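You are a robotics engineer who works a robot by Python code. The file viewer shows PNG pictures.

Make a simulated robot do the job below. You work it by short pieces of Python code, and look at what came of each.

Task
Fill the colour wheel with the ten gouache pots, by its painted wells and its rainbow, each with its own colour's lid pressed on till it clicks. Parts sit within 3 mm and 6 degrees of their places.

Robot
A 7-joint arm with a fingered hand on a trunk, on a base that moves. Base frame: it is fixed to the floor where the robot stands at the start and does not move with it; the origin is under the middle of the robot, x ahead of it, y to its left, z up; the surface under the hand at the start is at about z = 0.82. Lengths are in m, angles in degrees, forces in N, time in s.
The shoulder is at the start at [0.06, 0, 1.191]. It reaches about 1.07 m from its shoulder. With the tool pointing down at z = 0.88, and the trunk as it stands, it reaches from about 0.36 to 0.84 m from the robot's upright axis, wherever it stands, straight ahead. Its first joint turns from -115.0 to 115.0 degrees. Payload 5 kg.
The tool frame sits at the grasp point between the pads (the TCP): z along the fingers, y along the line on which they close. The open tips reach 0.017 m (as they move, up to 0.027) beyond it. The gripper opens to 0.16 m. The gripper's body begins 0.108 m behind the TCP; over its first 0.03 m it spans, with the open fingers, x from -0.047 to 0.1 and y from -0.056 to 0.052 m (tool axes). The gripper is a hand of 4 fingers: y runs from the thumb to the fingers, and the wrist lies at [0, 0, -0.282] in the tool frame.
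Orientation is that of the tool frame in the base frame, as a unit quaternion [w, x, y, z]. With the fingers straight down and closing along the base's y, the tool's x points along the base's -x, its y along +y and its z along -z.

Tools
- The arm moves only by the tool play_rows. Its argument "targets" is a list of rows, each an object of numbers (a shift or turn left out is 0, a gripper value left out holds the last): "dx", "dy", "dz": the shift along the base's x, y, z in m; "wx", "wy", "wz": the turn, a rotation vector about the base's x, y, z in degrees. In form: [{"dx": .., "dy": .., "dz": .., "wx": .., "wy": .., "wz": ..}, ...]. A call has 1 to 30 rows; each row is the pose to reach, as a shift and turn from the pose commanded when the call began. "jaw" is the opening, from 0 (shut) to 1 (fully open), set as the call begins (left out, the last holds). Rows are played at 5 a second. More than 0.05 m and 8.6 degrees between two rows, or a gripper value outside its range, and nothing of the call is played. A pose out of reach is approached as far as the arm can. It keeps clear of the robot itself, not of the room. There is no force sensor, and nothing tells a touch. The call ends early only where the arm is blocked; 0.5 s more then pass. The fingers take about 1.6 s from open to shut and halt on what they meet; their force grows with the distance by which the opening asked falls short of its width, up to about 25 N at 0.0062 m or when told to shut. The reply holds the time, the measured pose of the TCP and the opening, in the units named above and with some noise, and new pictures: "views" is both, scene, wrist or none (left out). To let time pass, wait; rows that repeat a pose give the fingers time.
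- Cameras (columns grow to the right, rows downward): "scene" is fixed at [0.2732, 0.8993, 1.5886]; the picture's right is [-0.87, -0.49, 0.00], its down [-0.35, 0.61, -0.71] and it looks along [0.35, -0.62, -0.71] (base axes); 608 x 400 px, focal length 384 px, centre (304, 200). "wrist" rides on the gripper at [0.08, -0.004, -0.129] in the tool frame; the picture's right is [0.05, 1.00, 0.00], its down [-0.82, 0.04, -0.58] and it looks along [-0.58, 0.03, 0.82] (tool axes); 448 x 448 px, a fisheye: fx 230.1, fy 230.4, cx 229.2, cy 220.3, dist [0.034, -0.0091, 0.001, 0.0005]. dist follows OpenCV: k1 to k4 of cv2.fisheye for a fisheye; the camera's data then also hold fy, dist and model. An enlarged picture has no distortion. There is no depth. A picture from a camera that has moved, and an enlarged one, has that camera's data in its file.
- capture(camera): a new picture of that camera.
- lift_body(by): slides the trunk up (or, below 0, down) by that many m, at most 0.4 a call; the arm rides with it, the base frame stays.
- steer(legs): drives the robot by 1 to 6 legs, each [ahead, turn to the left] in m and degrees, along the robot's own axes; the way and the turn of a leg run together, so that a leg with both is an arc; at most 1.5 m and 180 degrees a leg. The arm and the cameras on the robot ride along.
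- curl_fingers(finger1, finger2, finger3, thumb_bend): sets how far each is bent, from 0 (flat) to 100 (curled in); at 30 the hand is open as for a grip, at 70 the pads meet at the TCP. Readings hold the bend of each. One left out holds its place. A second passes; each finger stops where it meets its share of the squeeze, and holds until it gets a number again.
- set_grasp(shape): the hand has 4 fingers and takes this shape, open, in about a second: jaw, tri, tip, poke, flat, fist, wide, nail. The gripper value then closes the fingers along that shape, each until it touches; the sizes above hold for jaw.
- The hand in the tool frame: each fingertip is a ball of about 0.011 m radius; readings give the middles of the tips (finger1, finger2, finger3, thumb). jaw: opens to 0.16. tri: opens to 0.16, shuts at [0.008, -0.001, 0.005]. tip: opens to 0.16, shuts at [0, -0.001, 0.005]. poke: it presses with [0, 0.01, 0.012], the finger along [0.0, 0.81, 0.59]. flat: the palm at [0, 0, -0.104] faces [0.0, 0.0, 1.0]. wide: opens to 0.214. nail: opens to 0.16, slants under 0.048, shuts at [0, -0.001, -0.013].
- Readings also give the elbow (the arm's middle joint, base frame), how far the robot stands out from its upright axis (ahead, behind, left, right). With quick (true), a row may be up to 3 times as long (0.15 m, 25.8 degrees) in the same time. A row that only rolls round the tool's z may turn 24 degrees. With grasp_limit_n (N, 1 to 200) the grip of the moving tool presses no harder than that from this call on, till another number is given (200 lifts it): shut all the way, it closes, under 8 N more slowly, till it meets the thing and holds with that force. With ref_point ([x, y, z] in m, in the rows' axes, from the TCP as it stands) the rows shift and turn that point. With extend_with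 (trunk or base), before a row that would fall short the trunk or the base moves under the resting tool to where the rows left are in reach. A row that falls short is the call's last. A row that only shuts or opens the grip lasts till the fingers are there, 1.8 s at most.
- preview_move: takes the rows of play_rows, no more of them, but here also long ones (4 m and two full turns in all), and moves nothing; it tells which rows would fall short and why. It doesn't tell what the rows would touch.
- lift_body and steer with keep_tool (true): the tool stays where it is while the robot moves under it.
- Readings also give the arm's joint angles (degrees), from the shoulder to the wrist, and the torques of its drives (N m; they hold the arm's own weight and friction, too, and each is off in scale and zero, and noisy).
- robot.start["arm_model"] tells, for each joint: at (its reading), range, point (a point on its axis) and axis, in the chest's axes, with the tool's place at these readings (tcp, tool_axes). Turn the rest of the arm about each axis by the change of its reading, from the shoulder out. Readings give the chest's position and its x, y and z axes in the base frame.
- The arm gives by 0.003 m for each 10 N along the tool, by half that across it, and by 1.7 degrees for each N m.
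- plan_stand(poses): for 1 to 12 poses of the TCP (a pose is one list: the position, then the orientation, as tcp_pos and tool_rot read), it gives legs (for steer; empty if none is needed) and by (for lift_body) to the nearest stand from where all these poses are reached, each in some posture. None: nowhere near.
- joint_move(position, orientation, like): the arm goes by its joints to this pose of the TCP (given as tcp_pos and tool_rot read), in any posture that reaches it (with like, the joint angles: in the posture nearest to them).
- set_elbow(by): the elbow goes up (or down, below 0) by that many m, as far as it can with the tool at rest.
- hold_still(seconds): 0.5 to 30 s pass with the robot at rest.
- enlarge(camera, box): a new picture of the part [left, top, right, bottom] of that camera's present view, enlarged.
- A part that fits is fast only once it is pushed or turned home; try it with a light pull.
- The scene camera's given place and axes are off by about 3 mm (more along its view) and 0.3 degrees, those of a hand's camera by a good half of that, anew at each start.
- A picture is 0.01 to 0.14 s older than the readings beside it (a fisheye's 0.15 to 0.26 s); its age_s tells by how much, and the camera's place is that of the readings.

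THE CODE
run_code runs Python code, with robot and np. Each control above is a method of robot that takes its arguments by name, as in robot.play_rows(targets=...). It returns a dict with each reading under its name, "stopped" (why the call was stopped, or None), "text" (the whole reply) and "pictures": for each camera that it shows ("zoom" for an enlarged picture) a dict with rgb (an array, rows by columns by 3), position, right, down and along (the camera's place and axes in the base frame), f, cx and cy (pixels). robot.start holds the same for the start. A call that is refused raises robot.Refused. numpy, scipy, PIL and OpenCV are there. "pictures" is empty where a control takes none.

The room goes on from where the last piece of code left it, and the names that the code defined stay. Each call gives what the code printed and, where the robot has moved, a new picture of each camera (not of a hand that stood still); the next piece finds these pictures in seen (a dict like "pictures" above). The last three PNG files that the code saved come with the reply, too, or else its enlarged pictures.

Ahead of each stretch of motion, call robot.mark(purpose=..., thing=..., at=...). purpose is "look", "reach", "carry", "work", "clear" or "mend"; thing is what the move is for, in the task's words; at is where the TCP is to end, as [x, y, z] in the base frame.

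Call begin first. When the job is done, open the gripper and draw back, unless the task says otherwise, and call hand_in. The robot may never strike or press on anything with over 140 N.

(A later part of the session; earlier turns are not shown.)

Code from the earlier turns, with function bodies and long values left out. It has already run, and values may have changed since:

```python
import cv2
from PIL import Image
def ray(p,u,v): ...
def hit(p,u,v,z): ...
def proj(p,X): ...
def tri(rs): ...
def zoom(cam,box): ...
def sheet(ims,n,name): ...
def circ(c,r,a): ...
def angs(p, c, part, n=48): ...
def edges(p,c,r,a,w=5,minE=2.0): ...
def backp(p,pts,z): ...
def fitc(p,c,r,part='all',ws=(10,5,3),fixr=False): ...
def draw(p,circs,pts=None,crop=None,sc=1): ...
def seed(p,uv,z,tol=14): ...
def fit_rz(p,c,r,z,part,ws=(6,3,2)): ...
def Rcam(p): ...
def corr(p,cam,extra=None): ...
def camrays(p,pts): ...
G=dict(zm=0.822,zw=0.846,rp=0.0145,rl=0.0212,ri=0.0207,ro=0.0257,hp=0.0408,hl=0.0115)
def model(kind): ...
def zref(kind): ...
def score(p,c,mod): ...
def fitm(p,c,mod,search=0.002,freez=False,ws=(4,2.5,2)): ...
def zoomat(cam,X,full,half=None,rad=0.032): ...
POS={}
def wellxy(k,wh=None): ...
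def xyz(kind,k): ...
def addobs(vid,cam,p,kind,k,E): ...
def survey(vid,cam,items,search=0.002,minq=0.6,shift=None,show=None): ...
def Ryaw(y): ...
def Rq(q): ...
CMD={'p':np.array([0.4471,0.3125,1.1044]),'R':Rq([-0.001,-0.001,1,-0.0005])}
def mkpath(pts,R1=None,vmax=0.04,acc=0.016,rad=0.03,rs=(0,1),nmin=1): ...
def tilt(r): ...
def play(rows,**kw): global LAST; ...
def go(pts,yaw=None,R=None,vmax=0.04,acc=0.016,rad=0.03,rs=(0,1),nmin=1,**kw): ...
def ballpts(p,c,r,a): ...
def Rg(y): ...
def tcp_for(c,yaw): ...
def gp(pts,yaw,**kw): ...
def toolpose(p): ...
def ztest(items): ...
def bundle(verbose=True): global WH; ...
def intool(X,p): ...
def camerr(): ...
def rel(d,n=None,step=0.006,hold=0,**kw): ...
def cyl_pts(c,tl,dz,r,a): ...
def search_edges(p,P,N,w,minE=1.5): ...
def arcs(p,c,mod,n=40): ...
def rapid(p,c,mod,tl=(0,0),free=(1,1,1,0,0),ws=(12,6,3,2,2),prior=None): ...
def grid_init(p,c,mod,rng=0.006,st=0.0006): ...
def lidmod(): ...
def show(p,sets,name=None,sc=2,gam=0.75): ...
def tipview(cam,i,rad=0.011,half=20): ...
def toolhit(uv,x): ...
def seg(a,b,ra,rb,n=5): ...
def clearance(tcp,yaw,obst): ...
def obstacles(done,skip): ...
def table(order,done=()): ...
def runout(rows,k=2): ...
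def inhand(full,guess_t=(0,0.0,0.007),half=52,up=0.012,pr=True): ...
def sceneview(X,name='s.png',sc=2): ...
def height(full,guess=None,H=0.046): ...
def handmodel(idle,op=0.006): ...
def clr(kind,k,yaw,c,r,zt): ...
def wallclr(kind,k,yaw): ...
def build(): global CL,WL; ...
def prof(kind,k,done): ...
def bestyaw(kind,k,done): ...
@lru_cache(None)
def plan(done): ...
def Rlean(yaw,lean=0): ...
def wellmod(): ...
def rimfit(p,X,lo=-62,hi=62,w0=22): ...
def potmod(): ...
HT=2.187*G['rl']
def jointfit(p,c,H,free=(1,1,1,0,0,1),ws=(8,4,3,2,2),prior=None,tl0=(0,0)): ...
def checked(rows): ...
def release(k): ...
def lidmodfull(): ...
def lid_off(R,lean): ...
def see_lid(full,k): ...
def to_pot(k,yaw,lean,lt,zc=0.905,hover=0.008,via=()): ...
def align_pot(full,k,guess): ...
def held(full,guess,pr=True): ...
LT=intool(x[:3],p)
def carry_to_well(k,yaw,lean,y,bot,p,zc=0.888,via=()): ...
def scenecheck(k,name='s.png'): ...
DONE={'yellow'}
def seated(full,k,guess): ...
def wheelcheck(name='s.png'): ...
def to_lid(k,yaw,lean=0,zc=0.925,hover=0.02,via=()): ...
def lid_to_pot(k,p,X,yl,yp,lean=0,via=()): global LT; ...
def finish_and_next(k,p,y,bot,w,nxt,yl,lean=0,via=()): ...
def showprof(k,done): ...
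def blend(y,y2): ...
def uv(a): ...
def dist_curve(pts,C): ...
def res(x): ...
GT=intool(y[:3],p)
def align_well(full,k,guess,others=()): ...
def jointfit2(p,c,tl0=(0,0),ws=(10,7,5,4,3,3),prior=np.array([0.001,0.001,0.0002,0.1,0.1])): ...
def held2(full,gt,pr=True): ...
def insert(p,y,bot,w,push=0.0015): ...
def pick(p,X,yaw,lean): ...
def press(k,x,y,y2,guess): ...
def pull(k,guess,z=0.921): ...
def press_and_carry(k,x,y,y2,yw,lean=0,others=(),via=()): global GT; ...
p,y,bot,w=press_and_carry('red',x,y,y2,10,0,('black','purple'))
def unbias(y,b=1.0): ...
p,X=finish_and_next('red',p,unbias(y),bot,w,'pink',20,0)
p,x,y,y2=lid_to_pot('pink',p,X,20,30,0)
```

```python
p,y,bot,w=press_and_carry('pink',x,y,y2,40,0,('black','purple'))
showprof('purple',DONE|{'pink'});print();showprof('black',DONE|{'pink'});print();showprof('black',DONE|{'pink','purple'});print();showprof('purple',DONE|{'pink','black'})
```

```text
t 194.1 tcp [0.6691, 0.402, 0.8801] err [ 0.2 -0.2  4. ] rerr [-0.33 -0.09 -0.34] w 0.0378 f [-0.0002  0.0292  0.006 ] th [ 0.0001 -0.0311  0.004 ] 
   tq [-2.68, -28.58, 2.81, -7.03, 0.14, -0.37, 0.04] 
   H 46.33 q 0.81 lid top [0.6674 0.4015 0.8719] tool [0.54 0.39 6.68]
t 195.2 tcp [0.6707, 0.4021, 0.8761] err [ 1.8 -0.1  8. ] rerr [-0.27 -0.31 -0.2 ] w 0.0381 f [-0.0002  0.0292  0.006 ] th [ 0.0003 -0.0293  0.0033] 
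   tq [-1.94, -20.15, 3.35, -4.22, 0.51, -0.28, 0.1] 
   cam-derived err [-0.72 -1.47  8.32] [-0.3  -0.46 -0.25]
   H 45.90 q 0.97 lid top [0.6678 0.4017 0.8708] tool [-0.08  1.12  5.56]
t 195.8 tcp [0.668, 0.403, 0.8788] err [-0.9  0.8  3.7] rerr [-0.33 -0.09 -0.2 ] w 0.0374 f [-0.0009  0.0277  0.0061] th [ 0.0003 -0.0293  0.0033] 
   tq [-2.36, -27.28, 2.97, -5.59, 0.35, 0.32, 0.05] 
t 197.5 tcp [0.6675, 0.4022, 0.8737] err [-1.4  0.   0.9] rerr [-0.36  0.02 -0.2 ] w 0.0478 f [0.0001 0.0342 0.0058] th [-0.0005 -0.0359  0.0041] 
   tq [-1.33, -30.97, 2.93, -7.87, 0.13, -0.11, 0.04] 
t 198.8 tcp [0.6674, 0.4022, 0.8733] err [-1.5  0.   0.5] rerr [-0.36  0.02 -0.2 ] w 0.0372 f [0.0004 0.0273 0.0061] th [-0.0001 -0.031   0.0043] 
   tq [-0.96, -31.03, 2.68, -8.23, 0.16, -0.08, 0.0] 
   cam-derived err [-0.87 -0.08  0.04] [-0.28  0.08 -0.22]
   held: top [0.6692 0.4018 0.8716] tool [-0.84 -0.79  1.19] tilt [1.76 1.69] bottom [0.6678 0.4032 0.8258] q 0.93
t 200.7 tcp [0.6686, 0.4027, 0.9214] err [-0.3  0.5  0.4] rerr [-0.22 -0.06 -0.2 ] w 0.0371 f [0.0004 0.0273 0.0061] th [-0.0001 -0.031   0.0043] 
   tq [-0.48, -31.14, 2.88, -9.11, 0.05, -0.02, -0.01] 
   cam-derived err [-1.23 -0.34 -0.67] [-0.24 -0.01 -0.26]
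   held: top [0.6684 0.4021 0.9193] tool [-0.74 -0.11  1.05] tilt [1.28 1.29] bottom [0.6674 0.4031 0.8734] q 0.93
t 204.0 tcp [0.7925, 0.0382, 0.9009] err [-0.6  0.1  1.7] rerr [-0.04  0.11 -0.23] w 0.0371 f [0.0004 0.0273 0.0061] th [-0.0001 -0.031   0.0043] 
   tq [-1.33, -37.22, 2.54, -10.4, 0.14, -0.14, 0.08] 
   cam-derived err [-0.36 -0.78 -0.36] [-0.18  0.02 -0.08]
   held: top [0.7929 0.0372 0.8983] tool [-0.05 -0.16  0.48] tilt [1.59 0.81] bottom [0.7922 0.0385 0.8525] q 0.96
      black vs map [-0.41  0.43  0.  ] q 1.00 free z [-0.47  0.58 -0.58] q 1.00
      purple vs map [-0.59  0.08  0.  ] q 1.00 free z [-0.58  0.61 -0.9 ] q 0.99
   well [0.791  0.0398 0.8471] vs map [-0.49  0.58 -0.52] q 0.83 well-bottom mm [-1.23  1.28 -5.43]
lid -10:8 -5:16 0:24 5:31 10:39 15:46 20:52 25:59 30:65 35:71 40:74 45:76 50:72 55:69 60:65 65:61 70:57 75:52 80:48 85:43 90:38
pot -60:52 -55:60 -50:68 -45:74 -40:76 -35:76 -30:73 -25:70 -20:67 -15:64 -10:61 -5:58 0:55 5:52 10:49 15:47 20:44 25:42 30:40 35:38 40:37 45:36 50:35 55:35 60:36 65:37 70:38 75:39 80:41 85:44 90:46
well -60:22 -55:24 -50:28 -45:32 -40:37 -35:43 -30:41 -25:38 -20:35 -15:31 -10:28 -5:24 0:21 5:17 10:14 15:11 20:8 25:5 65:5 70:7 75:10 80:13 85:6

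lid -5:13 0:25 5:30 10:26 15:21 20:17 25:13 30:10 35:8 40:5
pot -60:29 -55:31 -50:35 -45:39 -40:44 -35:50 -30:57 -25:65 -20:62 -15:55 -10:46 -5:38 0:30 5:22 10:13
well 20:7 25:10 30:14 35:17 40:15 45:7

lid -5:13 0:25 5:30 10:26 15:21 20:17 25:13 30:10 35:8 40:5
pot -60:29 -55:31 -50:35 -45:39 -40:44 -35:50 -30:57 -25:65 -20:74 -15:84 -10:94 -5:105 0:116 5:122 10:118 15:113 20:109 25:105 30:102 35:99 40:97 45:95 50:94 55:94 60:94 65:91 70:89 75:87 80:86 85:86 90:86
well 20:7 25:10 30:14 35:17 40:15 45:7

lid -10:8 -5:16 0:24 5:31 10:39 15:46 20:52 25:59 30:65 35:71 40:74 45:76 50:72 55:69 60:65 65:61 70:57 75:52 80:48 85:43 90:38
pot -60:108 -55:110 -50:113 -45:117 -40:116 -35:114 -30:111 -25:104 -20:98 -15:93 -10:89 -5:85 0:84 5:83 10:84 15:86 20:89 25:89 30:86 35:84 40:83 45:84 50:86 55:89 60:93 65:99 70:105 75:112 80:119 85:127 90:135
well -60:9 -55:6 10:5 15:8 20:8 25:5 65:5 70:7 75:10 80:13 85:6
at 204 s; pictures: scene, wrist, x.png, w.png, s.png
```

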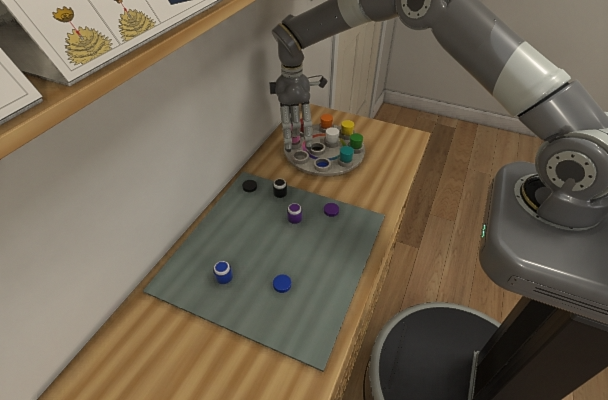

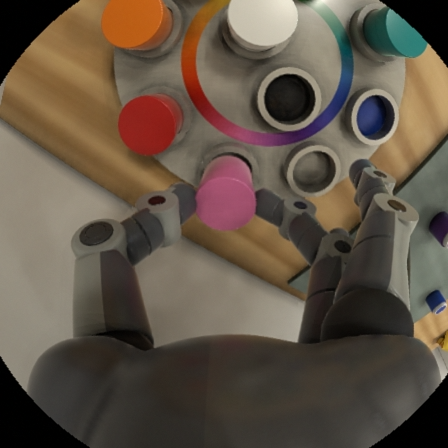

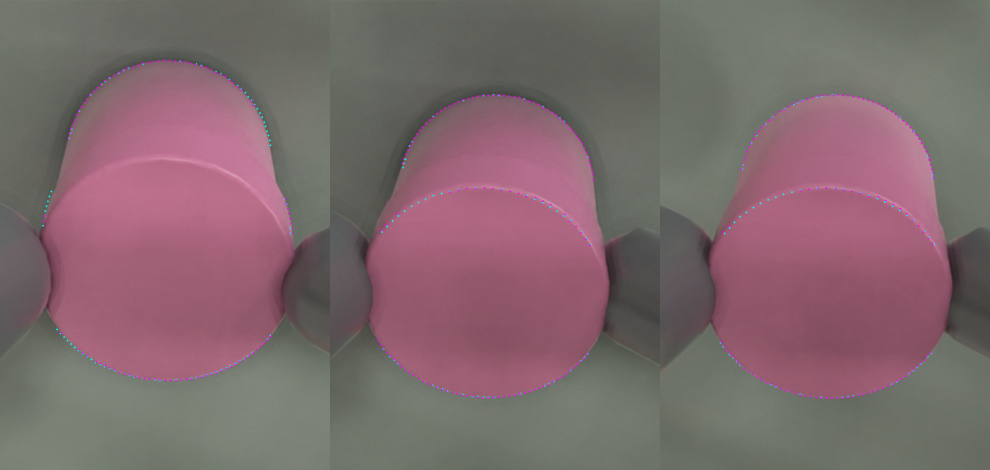

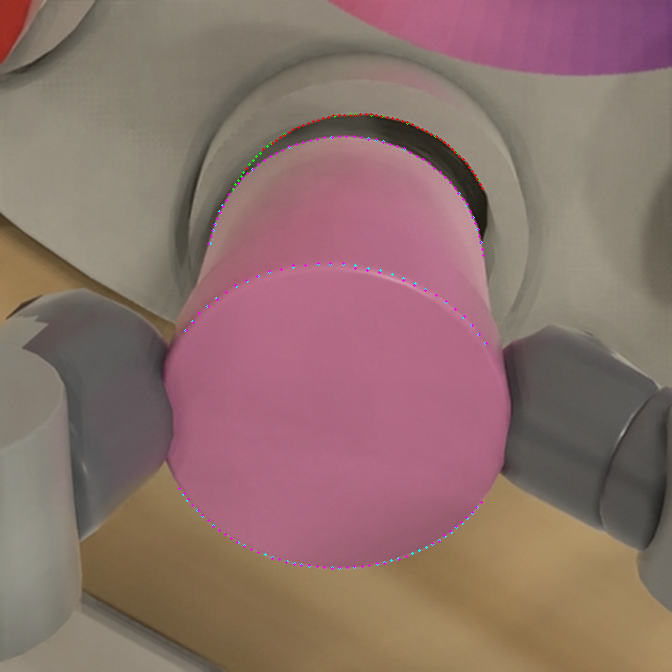

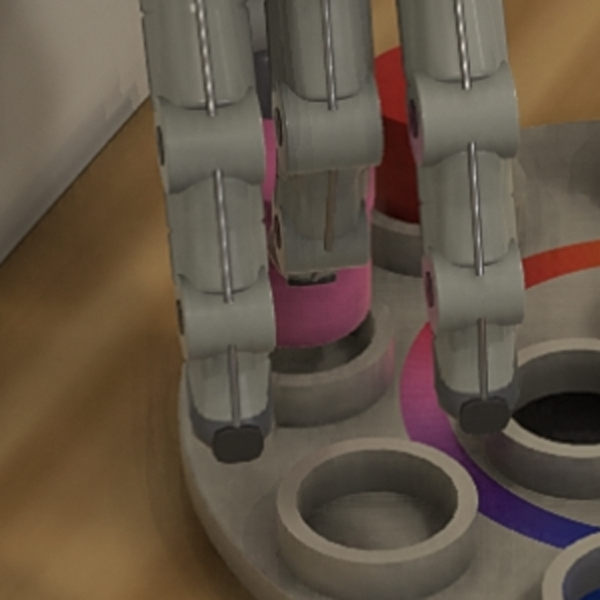

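```python
p,X=finish_and_next('pink',p,unbias(y,0.4),bot,w,'purple',15,0)
```

```text
gap by command 5.6, in the picture 5.4
t 205.7 tcp [0.7913, 0.0402, 0.8801] err [-0.2 -0.7  1.8] rerr [-0.06  0.05 -0.02] w 0.0371 f [0.0004 0.0273 0.0061] th [-0.0001 -0.031   0.0043] 
   tq [-1.19, -35.11, 2.99, -9.19, 0.06, -0.03, -0.03] 
   cam-derived err [ 0.81 -0.63  2.33] [-0.1   0.04 -0.14]
   lid top [0.7922 0.0402 0.8807] tool [ 0.09 -0.02 -0.15] q 0.72 | free tilt: tool [0.06 0.07 0.02] [-0.2 -0.7] 0.8
   lid top above rim 33.2 (seated 31.9) xy vs map [0.7 1. ]
t 207.2 tcp [0.7906, 0.0404, 0.8798] err [-0.9 -0.5  1.5] rerr [-0.06  0.05 -0.02] w 0.0517 f [0.0006 0.0365 0.0061] th [-0.0005 -0.0384  0.0042] 
   tq [-1.27, -36.89, 2.46, -10.09, 0.04, -0.12, -0.02] 
t 210.4 tcp [0.5572, 0.237, 0.8636] err [-0.7 -0.9  0. ] rerr [-0.1  -0.13 -0.05] w 0.0526 f [0.0006 0.0365 0.0061] th [ 0.0004 -0.0391  0.004 ] 
   tq [-0.65, -24.9, 2.39, -5.26, 0.22, -0.19, -0.01] 
   cam-derived err [-0.13 -0.77  0.77] [-0.27 -0.13  0.1 ]
   lid [0.5575 0.2368 0.838 ] vs map [ 0.2 -0.2  0.7] tool [ 0.39 -0.07 26.32] q 0.88
   scene: red* [-0.6 -0. ] q0.9 | orange* [ 6.3 -5.8] q0.2 | yellow* [ 1.3 -1. ] q0.2 | green* [0.4 0.7] q0.8 | teal* [0.2 0.1] q0.4 | purple [-0.1 -0. ] | pink* [0.4 0.1] q1.0 | black [-0. -0.] | white* [0. 0.] q0.0
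at 210 s; pictures: scene, wrist, w.png, s.png
```

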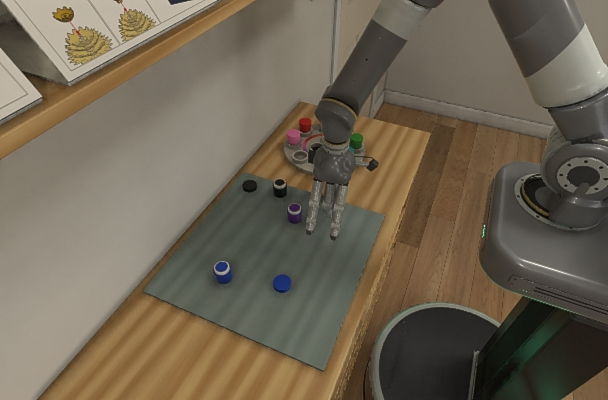

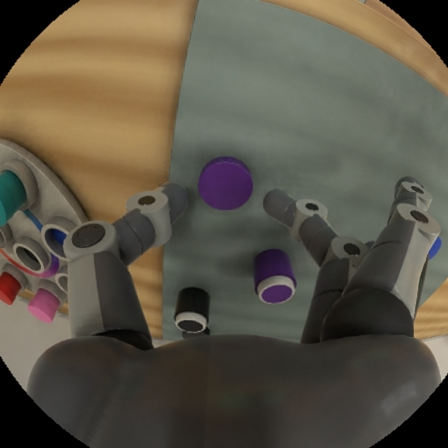

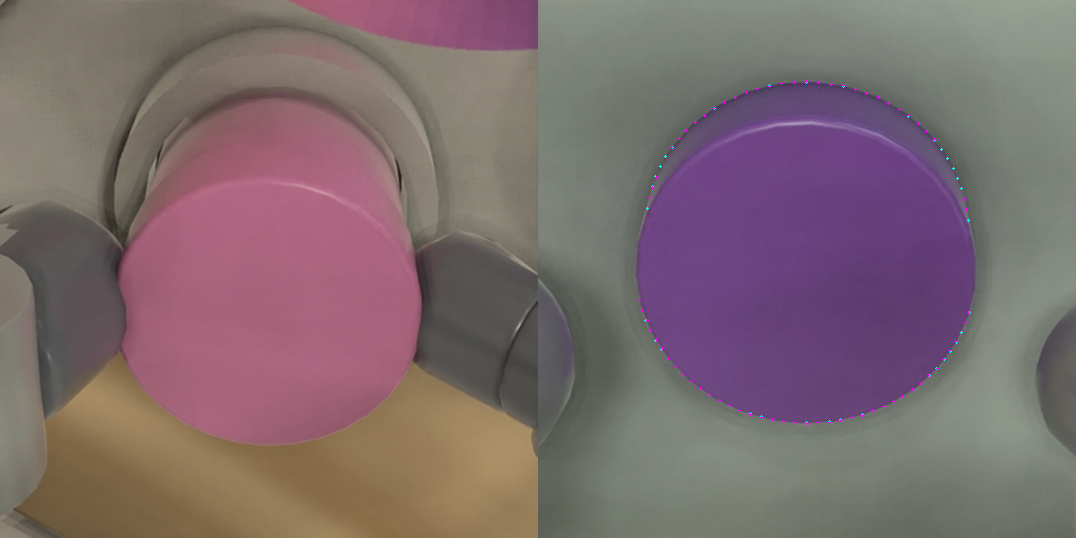

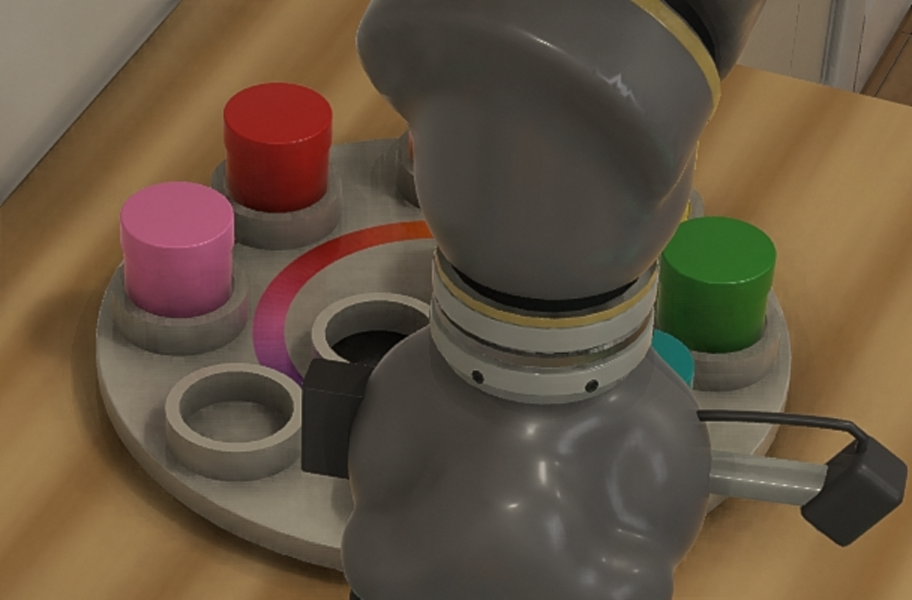

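```python
p,x,y,y2=lid_to_pot('purple',p,X,15,8,0)
```

```text
descend [ -0.7   0.3 -19.2]
t 211.6 tcp [0.5573, 0.2382, 0.8471] err [0.  0.1 2.7] rerr [-0.1  -0.13 -0.05] w 0.0527 f [0.0006 0.0365 0.0061] th [ 0.0004 -0.0391  0.004 ] 
   tq [-0.57, -24.99, 1.92, -4.49, 0.2, 0.09, -0.03] 
t 213.9 tcp [0.5569, 0.2385, 0.847] err [-0.4  0.4  2.6] rerr [-0.21 -0.14 -0.05] w 0.0382 f [0.0003 0.0289 0.0062] th [ 0.0002 -0.0318  0.0033] 
   tq [-1.88, -23.76, 2.13, -4.42, 0.31, -0.07, 0.06] 
   cam-derived err [-1.38 -1.29  0.74] [-0.34 -0.18 -0.06]
   lid top [0.5565 0.2369 0.8368] tool [-0.56 -0.06  8.27] q 0.9 | free tilt: tool [-0.62 -0.05  8.58] [ 0.1 -0.8] 0.89
t 216.6 tcp [0.6297, 0.3103, 0.8949] err [-0.5  0.6 -0.5] rerr [-0.34 -0.14  0.26] w 0.0377 f [0.0003 0.0289 0.0062] th [ 0.0006 -0.0309  0.0036] 
   tq [-0.62, -28.02, 1.9, -6.93, 0.22, -0.19, 0.02] 
   cam-derived err [-1.64  0.32  0.47] [-0.35 -0.07  0.13]
   lid top [0.6293 0.31   0.8868] tool [-0.7  -0.01  9.1 ] q 0.95 | free tilt: tool [-0.7  -0.19  9.18] [ 1.2 -0. ] 0.92
   pot [0.6296 0.31   0.868 ] vs map [-0.1  0.3  0. ] q 0.97 free z [0.63   0.3101 0.8669] q 1.00 pot-lid mm [  0.33  -0.03 -18.83] [  0.67   0.03 -19.93]
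at 217 s; pictures: scene, wrist, w.png, s.png
```

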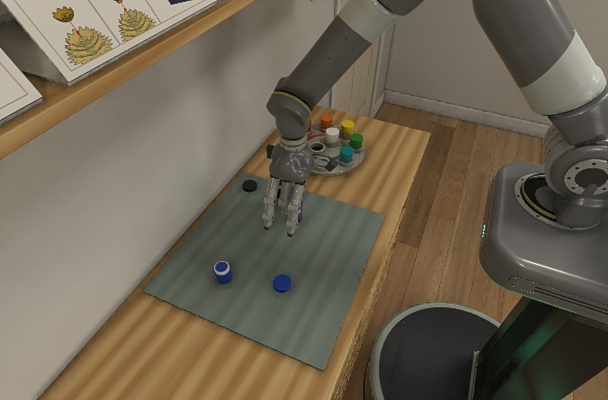

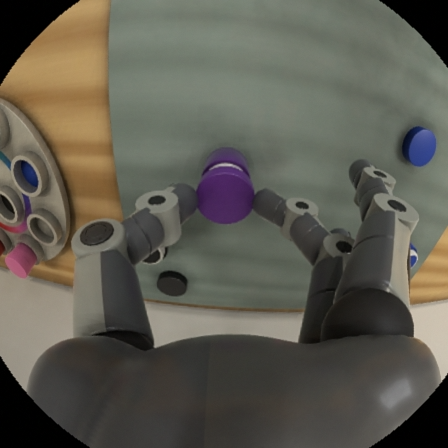

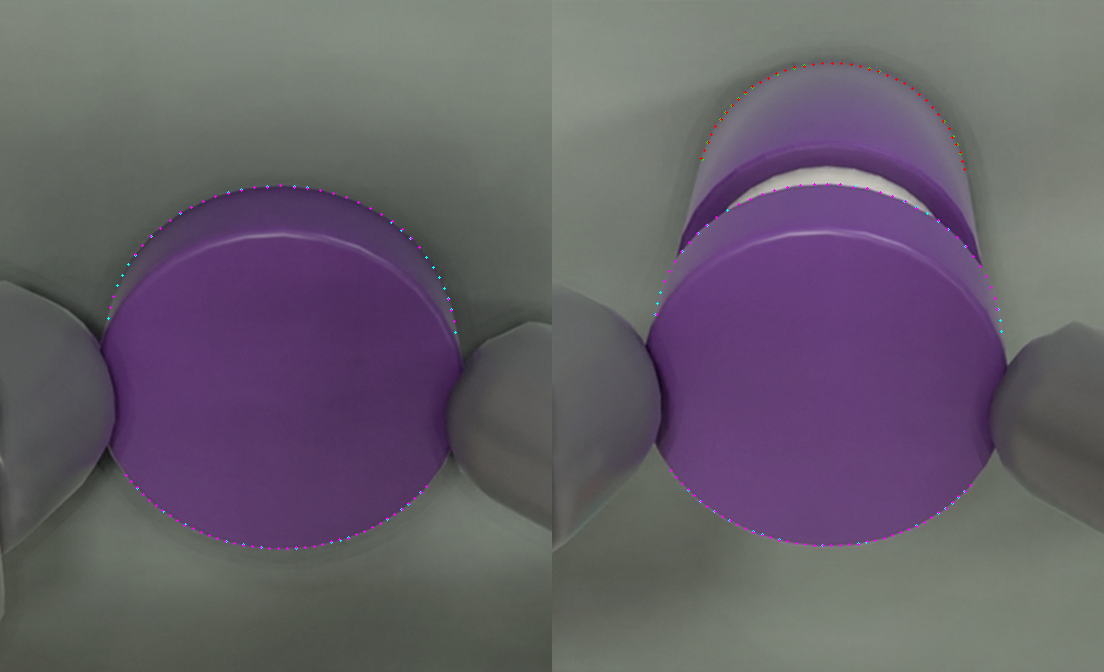

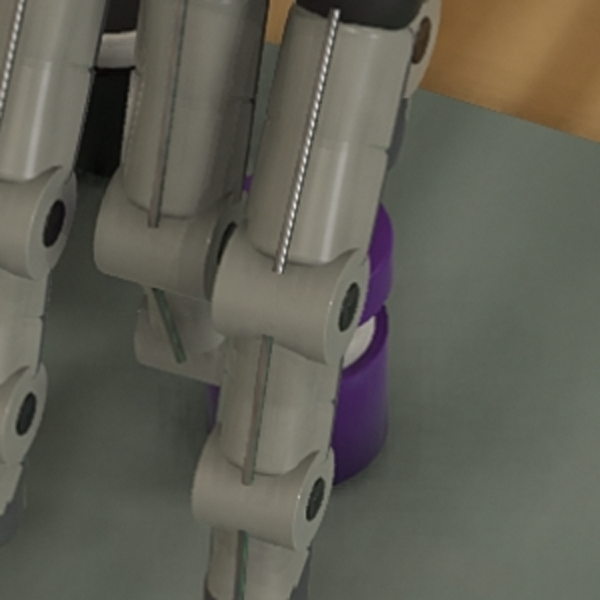

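```python
p,y,bot,w=press_and_carry('purple',x,y,y2,0,0,('black','blue'))
```

```text
t 218.4 tcp [0.6298, 0.3104, 0.8789] err [-1.   0.7  1.9] rerr [-0.34 -0.14  0.26] w 0.0383 f [0.0003 0.0289 0.0062] th [ 0.0006 -0.0309  0.0036] 
   tq [-1.17, -25.49, 1.63, -6.54, 0.27, -0.39, 0.02] 
   H 45.28 q 0.95 lid top [0.6301 0.3095 0.8712] tool [-0.13  0.18  7.38]
t 219.7 tcp [0.6309, 0.3084, 0.8772] err [ 0.1 -1.3  8.2] rerr [-0.32 -0.37  0.02] w 0.038 f [-0.0005  0.0292  0.0053] th [ 0.     -0.0296  0.0036] 
   tq [-1.92, -19.02, 2.72, -3.45, 0.42, -0.43, -0.07] 
   cam-derived err [-0.62  0.34  7.21] [-0.37 -0.47  0.19]
   H 45.05 q 0.95 lid top [0.6298 0.311  0.8707] tool [0.23 1.05 5.52]
t 220.4 tcp [0.6307, 0.3089, 0.8796] err [-0.1 -0.8  3.6] rerr [-0.33 -0.25  0.02] w 0.0377 f [-0.0005  0.0292  0.0053] th [ 0.     -0.0296  0.0036] 
   tq [-2.15, -25.38, 2.14, -5.58, 0.32, -0.07, 0.04] 
t 222.1 tcp [0.6299, 0.311, 0.8733] err [-0.9  1.3  0.4] rerr [-0.22 -0.13  0.15] w 0.0486 f [0.0004 0.034  0.0055] th [-0.0006 -0.0366  0.0039] 
   tq [-1.1, -28.63, 1.7, -7.0, 0.14, -0.12, 0.0] 
t 223.4 tcp [0.6299, 0.311, 0.873] err [-0.9  1.3  0.1] rerr [-0.22 -0.13  0.15] w 0.0389 f [-0.0003  0.0283  0.006 ] th [-0.0006 -0.0313  0.0026] 
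   tq [-1.11, -28.49, 1.52, -7.45, 0.15, -0.11, 0.01] 
   cam-derived err [-0.66  0.11 -0.59] [-0.38 -0.09  0.18]
   held: top [0.6312 0.3096 0.8705] tool [-0.99 -0.35  1.88] tilt [0.05 1.16] bottom [0.6302 0.3096 0.8246] q 0.91
t 225.3 tcp [0.6303, 0.3107, 0.9218] err [-0.5  1.   0.8] rerr [-0.22 -0.13  0.15] w 0.0377 f [-0.0003  0.0283  0.006 ] th [-0.0001 -0.0308  0.0039] 
   tq [-1.32, -28.09, 1.86, -7.91, 0.04, 0.04, 0.02] 
   cam-derived err [-0.52 -0.76  0.26] [-0.47 -0.2   0.2 ]
   held: top [0.631  0.3094 0.9194] tool [-0.82  0.35  1.87] tilt [0.01 1.19] bottom [0.6301 0.3094 0.8735] q 0.93
t 228.1 tcp [0.7394, 0.0915, 0.9014] err [1.1 0.1 1.4] rerr [-0.46 -0.11  0.  ] w 0.0377 f [-0.0003  0.0283  0.006 ] th [-0.0001 -0.0308  0.0039] 
   tq [-1.44, -34.37, 1.27, -9.03, 0.17, -0.14, 0.08] 
   cam-derived err [ 0.45 -0.31 -0.19] [-0.44 -0.1   0.  ]
   held: top [0.7396 0.0914 0.8979] tool [-0.88  0.34  1.89] tilt [0.34 1.  ] bottom [0.7388 0.0917 0.8521] q 0.89
      black vs map [ 0.14 -0.    0.  ] q 0.99 free z [ 0.14 -0.01 -0.04] q 0.99
      blue vs map [0.19 0.03 0.  ] q 1.00 free z [ 0.19  0.03 -0.05] q 1.00
   well [0.7372 0.092  0.8476] vs map [ 0.16 -0.05 -0.03] q 1.00 well-bottom mm [-1.59  0.24 -4.51]
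at 228 s; pictures: scene, wrist, x.png, w.png, s.png
```

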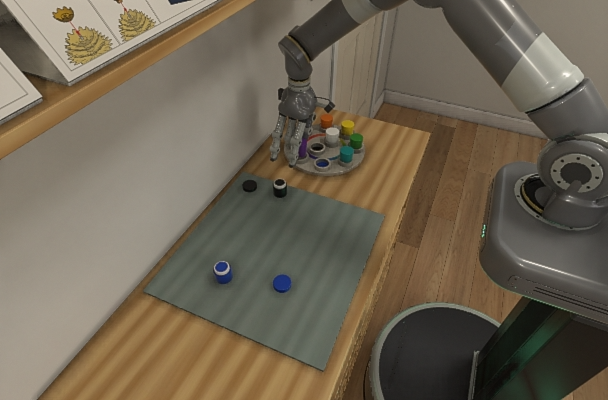

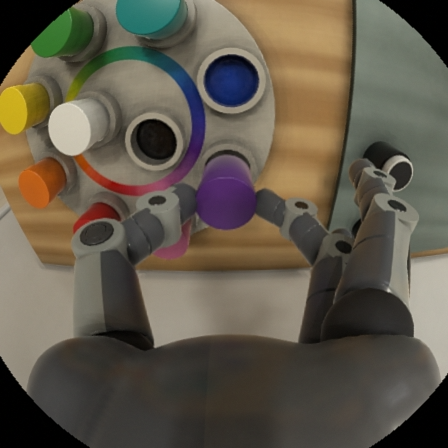

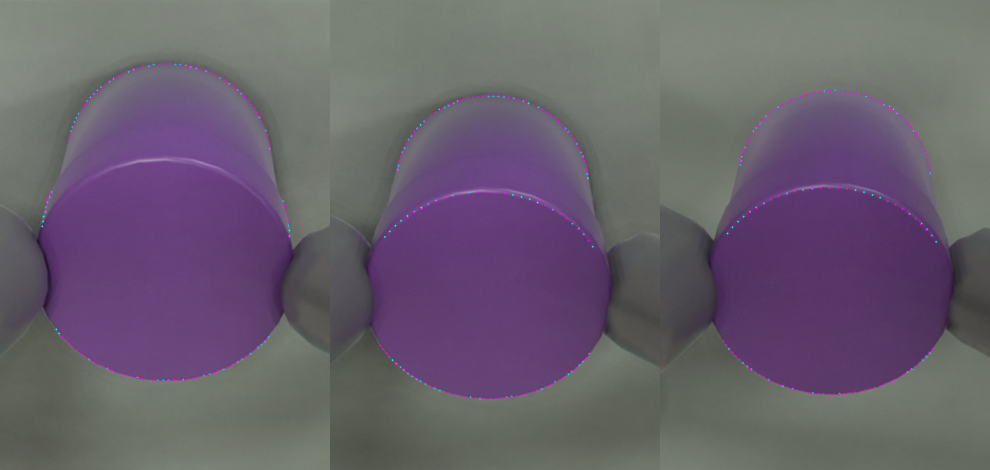

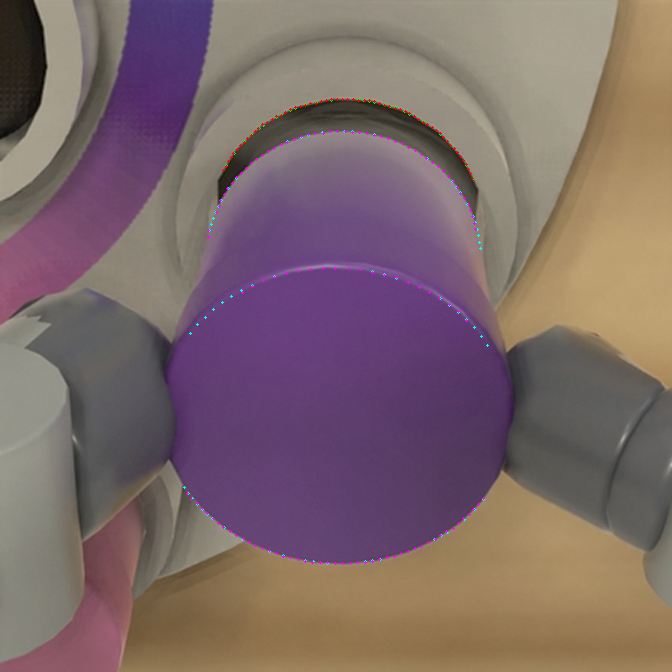

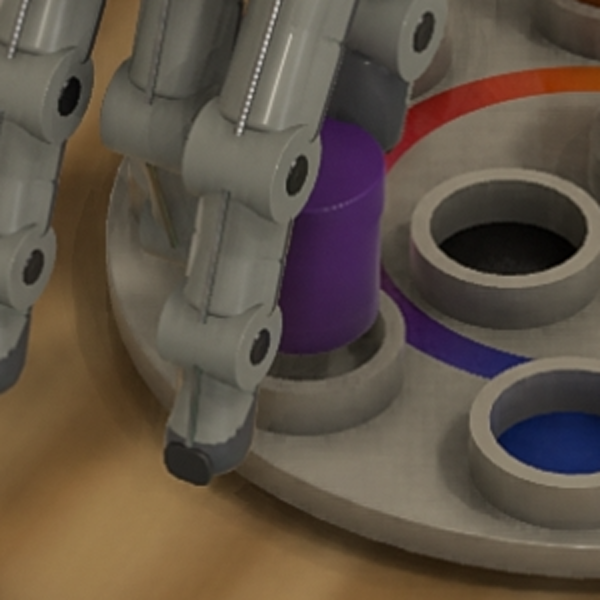

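```python
p,X=finish_and_next('purple',p,unbias(y,1.0),bot,w,'black',5,-6)
```

```text
gap by command 5.0, in the picture 4.5
t 229.7 tcp [0.7361, 0.0924, 0.8814] err [-0.6  0.5  1.4] rerr [-0.11 -0.11  0.  ] w 0.0377 f [-0.0003  0.0283  0.006 ] th [-0.0001 -0.0308  0.0039] 
   tq [-0.86, -33.95, 0.92, -8.55, 0.15, -0.06, 0.06] 
   cam-derived err [-1.24 -1.3   0.4 ] [-0.15 -0.01 -0.03]
   lid top [0.7352 0.0911 0.8797] tool [0.27 0.47 0.67] q 0.85 | free tilt: tool [0.27 0.44 0.96] [ 0.2 -0.9] 0.82
   lid top above rim 32.1 (seated 31.9) xy vs map [-1.9 -0.9]
t 231.2 tcp [0.7359, 0.0922, 0.8812] err [-0.8  0.3  1.2] rerr [-0.11 -0.11  0.  ] w 0.0526 f [-0.0002  0.0357  0.006 ] th [ 0.0007 -0.0391  0.0039] 
   tq [-1.42, -33.1, 1.03, -8.87, 0.18, -0.11, 0.05] 
t 233.6 tcp [0.802, 0.2702, 0.8651] err [-2.5  0.9  1.1] rerr [-0.17  0.14  0.27] w 0.0529 f [-0.0002  0.0357  0.006 ] th [ 0.0007 -0.0391  0.0039] 
   tq [-0.87, -34.55, 2.11, -9.7, 0.21, -0.38, -0.04] 
   cam-derived err [-0.41 -0.66 -0.36] [-0.04  0.14  0.02]
   lid [0.8045 0.2665 0.834 ] vs map [ 0.2 -1.9 -3.3] tool [ 2.82 -2.13 29.47] q 0.90
   scene: red* [-0.6 -0. ] q0.9 | orange* [0.5 0.1] q0.9 | yellow* [0.2 0.3] q1.0 | green* [0.3 0.7] q0.9 | teal* [0.1 0.2] q0.9 | blue [-0. -0.] | purple* [-1.1  0. ] q0.9 | pink* [0.3 0.1] q1.0 | black [-0.  0.] | white* [-0.1 -0.9] q0.9
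at 234 s; pictures: scene, wrist, w.png, s.png
```

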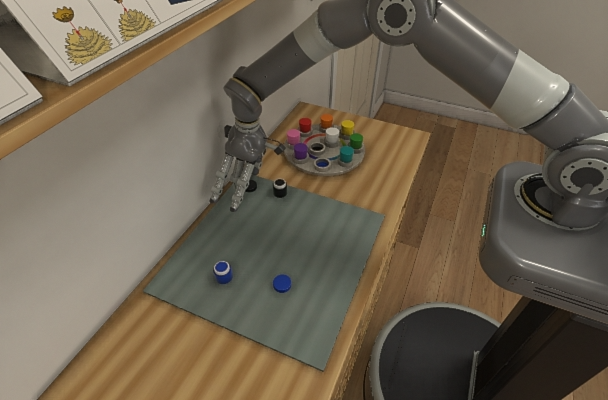

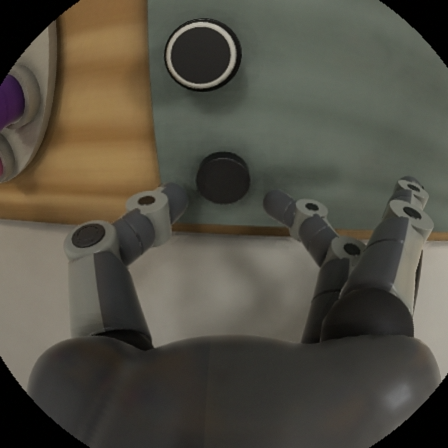

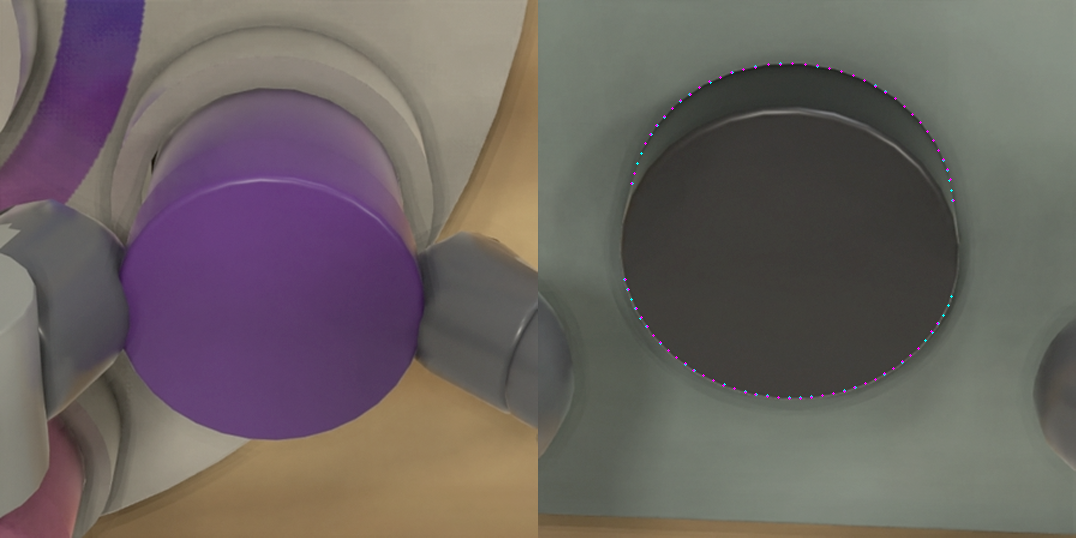

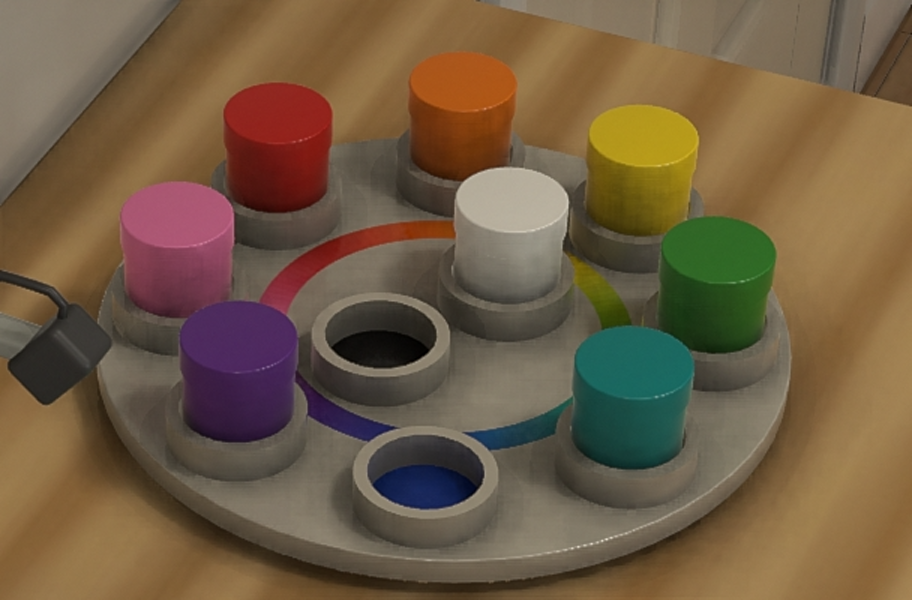

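```python
X=hit(p,*proj(p,X)[0],X[2]+0.0008)
p,x,y,y2=lid_to_pot('black',p,X,5,12,-6)
```

```text
descend [ -0.9  -1.6 -20.1]
t 234.7 tcp [0.8032, 0.27, 0.8479] err [-0.5  2.3  4. ] rerr [-0.05  0.15  0.28] w 0.0528 f [-0.0002  0.0357  0.006 ] th [ 0.0007 -0.0391  0.0039] 
   tq [-1.58, -31.83, 1.97, -8.72, 0.11, -0.42, 0.09] 
t 235.4 tcp [0.8037, 0.2671, 0.8461] err [ 0.  -0.6  2.2] rerr [-0.15 -0.09  0.16] w 0.0456 f [0.0001 0.0321 0.0064] th [ 0.     -0.0351  0.0041] 
   tq [-2.14, -32.49, 1.95, -8.08, 0.3, -0.19, 0.07] 
   cam-derived err [-0.01 -0.69  2.93] [-0.16  0.07  0.15]
   lid top [0.8044 0.2677 0.8383] tool [0.05 0.66 8.52] q 0.96 | free tilt: tool [-0.06  0.68  8.87] [ 0.  -0.6] 0.96
Traceback (most recent call last):
  File "code66", line 2, in <module>
    p,x,y,y2=lid_to_pot('black',p,X,5,12,-6)
             ~~~~~~~~~~^^^^^^^^^^^^^^^^^^^^^
  File "code40", line 5, in lid_to_pot
    assert abs(LT[0])<0.0025 and LT[2]<0.0098 and 0.034<LAST['gripper_width']<0.044,('check grip',LT)
           ^^^^^^^^^^^^^^^^^^^^^^^^^^^^^^^^^^^^^^^^^^^^^^^^^^^^^^^^^^^^^^^^^^^^^^^^
AssertionError: ('check grip', array([5.00978149e-05, 6.62693923e-04, 8.52004624e-03]))
at 235 s; pictures: scene, wrist, 606_zoom.png
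```

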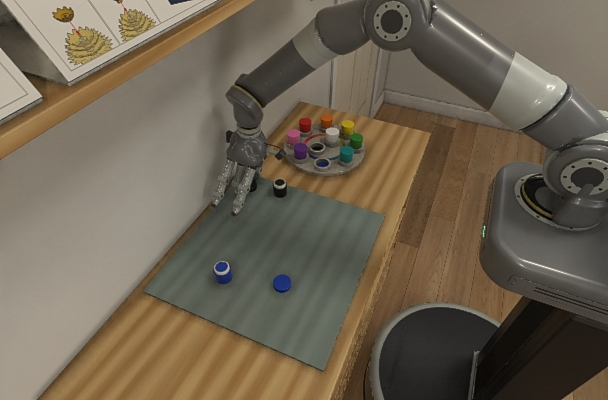

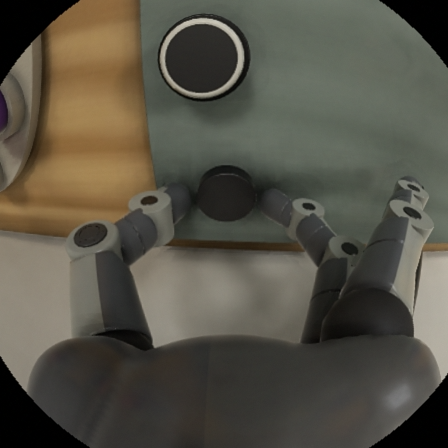

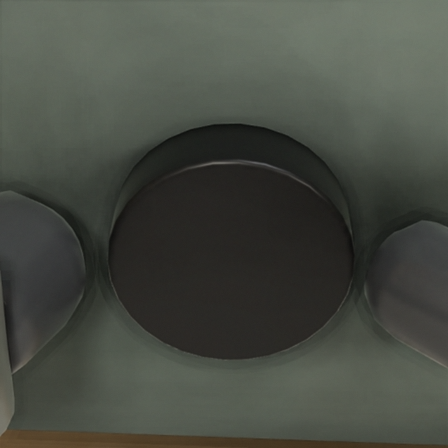

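```python
r=play([dict(dz=0.0),dict(dz=0.0003)])
assert 0.034<r['gripper_width']<0.0425
to_pot('black',12,-6,LT+[0,0.0003,0.0005]);full=camerr()
assert LAST['gripper_width']>0.03
p,x,y,y2,im2=align_pot(full,'black',LT);LT=intool(x[:3],p);Image.fromarray(im2).save('w.png');_=sceneview(xyz('pot','black'))
```

```text
t 236.3 tcp [0.8038, 0.267, 0.8461] err [ 0.1 -0.7  1.9] rerr [-0.27 -0.09  0.15] w 0.0388 f [0.0003 0.0269 0.0067] th [-0.0003 -0.0326  0.0033] 
   tq [-2.44, -32.62, 2.25, -7.98, 0.38, -0.18, 0.12] 
t 239.0 tcp [0.7157, 0.2446, 0.8964] err [ 0.8 -1.   0.8] rerr [-0.09  0.34 -0.04] w 0.0381 f [0.0003 0.0269 0.0067] th [ 0.     -0.0321  0.0044] 
   tq [-1.72, -30.03, 2.34, -8.71, 0.09, -0.21, -0.04] 
   cam-derived err [-1.44 -0.26  0.22] [-0.13  0.29 -0.02]
   lid top [0.7144 0.2445 0.8867] tool [ 0.21 -1.01  9.15] q 0.96 | free tilt: tool [ 0.19 -1.2   9.26] [ 1.1 -0. ] 0.96
   pot [0.7135 0.246  0.868 ] vs map [-1.1 -0.4  0. ] q 0.50 free z [0.7128 0.2457 0.8701] q 0.55 pot-lid mm [ -0.91   1.51 -18.77] [ -1.61   1.2  -16.67]
at 239 s; pictures: scene, wrist, w.png, s.png
```

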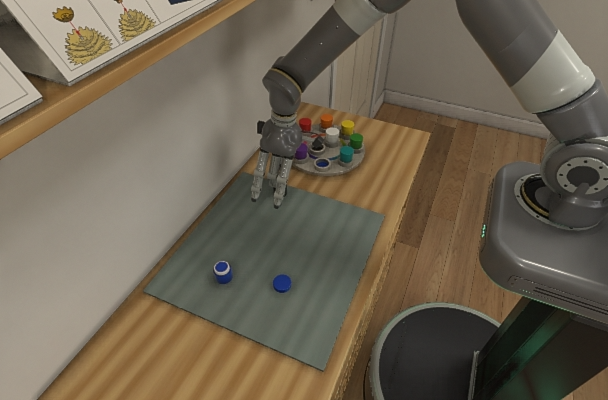

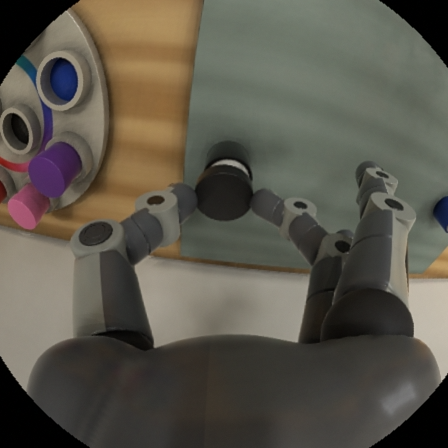

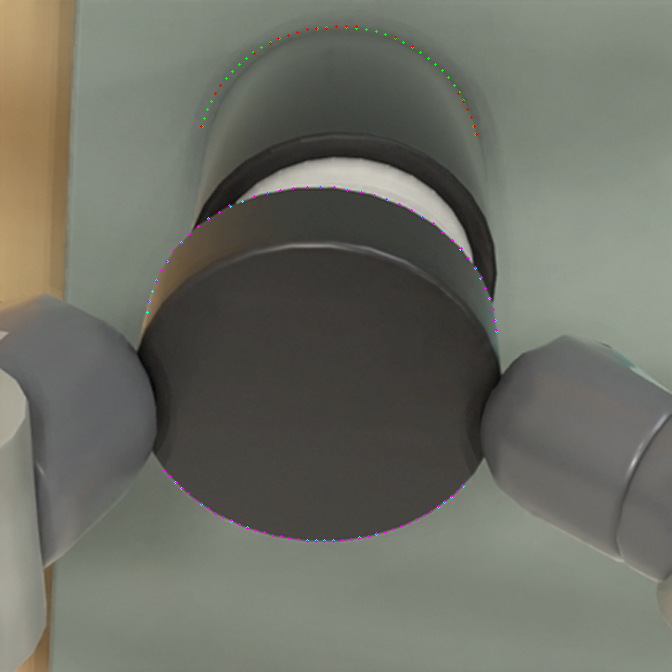

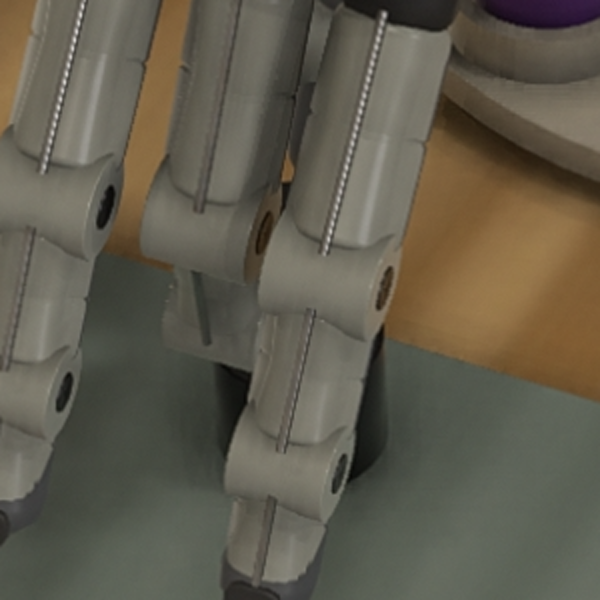

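```python
md=[(-0.0080,0.01705,-50,50),(-0.0085,0.0200,-70,70)]
Xb=xyz('pot','black');c=grid_init(p,Xb,md,0.003,0.0004);ya,q,pts,P=rapid(p,c,md,free=(1,1,0,0,0),ws=(4,3,2,2));yb,q2,pts,P=rapid(p,ya[:3],md,ws=(3,2,2))
print(((ya-x)[:3]*1000).round(2),q,((yb-x)[:3]*1000).round(2),q2)
show(p,[(P,(0,255,0)),(pts,(255,0,0))],'w.png',1.5)
```

```text
[  3.49   1.24 -18.77] 0.2625 [  3.41   1.17 -18.23] 0.3
at 239 s; pictures: w.png
```

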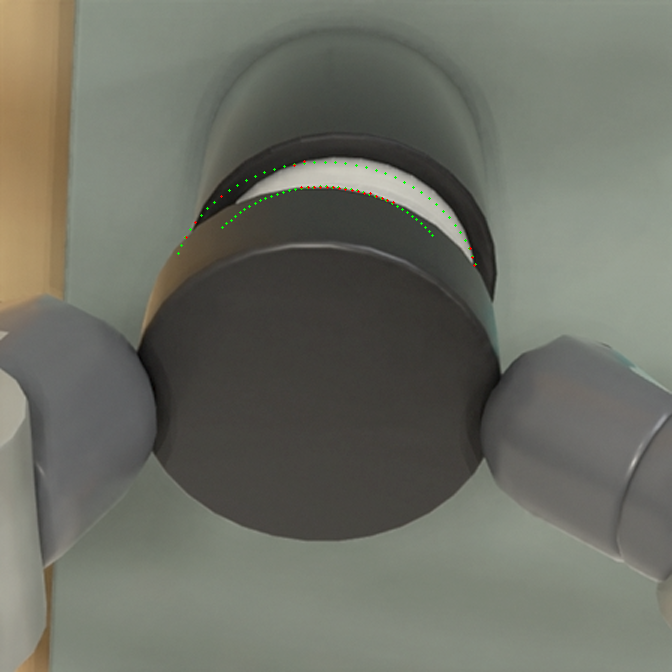

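```python
c=grid_init(p,y.copy(),md,0.0012,0.0003);ya,q,pts,P=rapid(p,c,md,free=(1,1,0,0,0),ws=(4,3,2,2));yb,q2,pts,P=rapid(p,ya[:3],md,ws=(3,2,2))
print(((ya-x)[:3]*1000).round(2),q,((yb-x)[:3]*1000).round(2),q2)
show(p,[(P,(0,255,0)),(pts,(255,0,0))],'w.png',1.5)
```

```text
[ -0.49   2.26 -18.77] 0.875 [ -0.38   2.28 -19.01] 0.875
at 239 s; pictures: w.png
```

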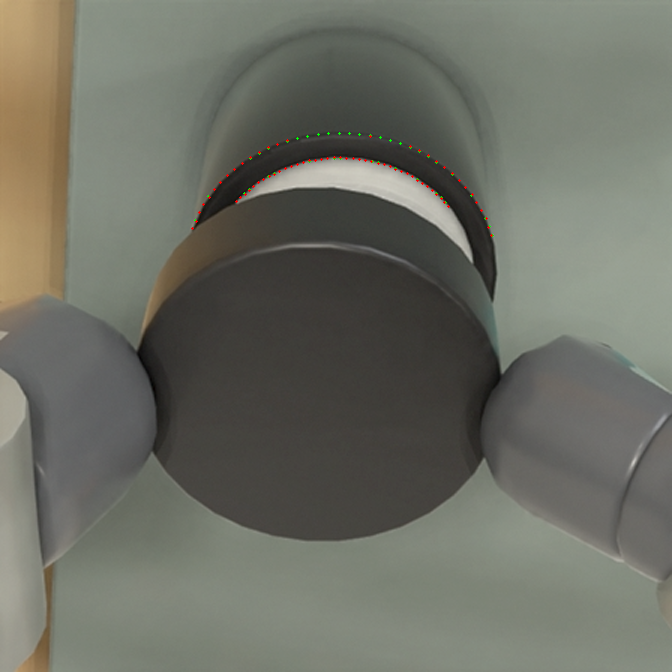

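```python
def height(full,guess=None,H=0.046):
    p,x,im=inhand(full,LT if guess is None else guess,pr=False)
    y,q,pts,P=jointfit(p,x[:3],H)
    print('   H %.2f q %.2f'%(y[5]*1000,q),'lid top',y[:3].round(4),'tool',(intool(y[:3],p)*1000).round(2),'| lid alone',x[:3].round(4),(intool(x[:3],p)*1000).round(2))
    if q<0.75: y=np.r_[x[:3],0,0,x[2]-G['zm']-0.001]
    return p,y,show(p,[(P,(0,255,255)),(pts,(255,0,255))],sc=1.5)
g,ims=press('black',x,ya[:3],yb[:3],LT)
if g is not None and -0.005<g[2]<0.0038 and LAST['gripper_width']>0.033:
    p,y,bot,im=pull('black',g);ims.append(im);GT=intool(y[:3],p)
sheet([i[:,100:572] for i in ims],3,'w.png');_=sceneview(xyz('pot','black')+[0,0,0.02])
```

```text
t 240.6 tcp [0.7141, 0.2475, 0.879] err [-0.4 -0.4  1.8] rerr [-0.19  0.21 -0.05] w 0.0381 f [0.0003 0.0269 0.0067] th [ 0.     -0.0321  0.0044] 
   tq [-2.52, -27.43, 2.3, -6.4, 0.37, 0.0, 0.06] 
   H 47.88 q 0.76 lid top [0.7146 0.2464 0.8703] tool [-0.2  -0.98  8.52] | lid alone [0.7142 0.2463 0.8708] [ 0.2  -1.03  8.01]
t 241.6 tcp [0.7151, 0.2474, 0.8786] err [ 0.6 -0.5  9.4] rerr [-0.49 -0.28  0.04] w 0.038 f [0.0002 0.0267 0.0048] th [ 0.001  -0.0307  0.0034] 
   tq [-2.45, -20.4, 3.17, -3.67, 0.59, -0.05, 0.03] 
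   cam-derived err [-0.57 -0.58  8.3 ] [-0.66 -0.37  0.01]
   H 47.94 q 0.75 lid top [0.7149 0.2469 0.8707] tool [-0.12 -0.48  6.82] | lid alone [0.7144 0.2468 0.8712] [ 0.29 -0.51  6.28]
at 242 s; pictures: scene, wrist, w.png, s.png
```

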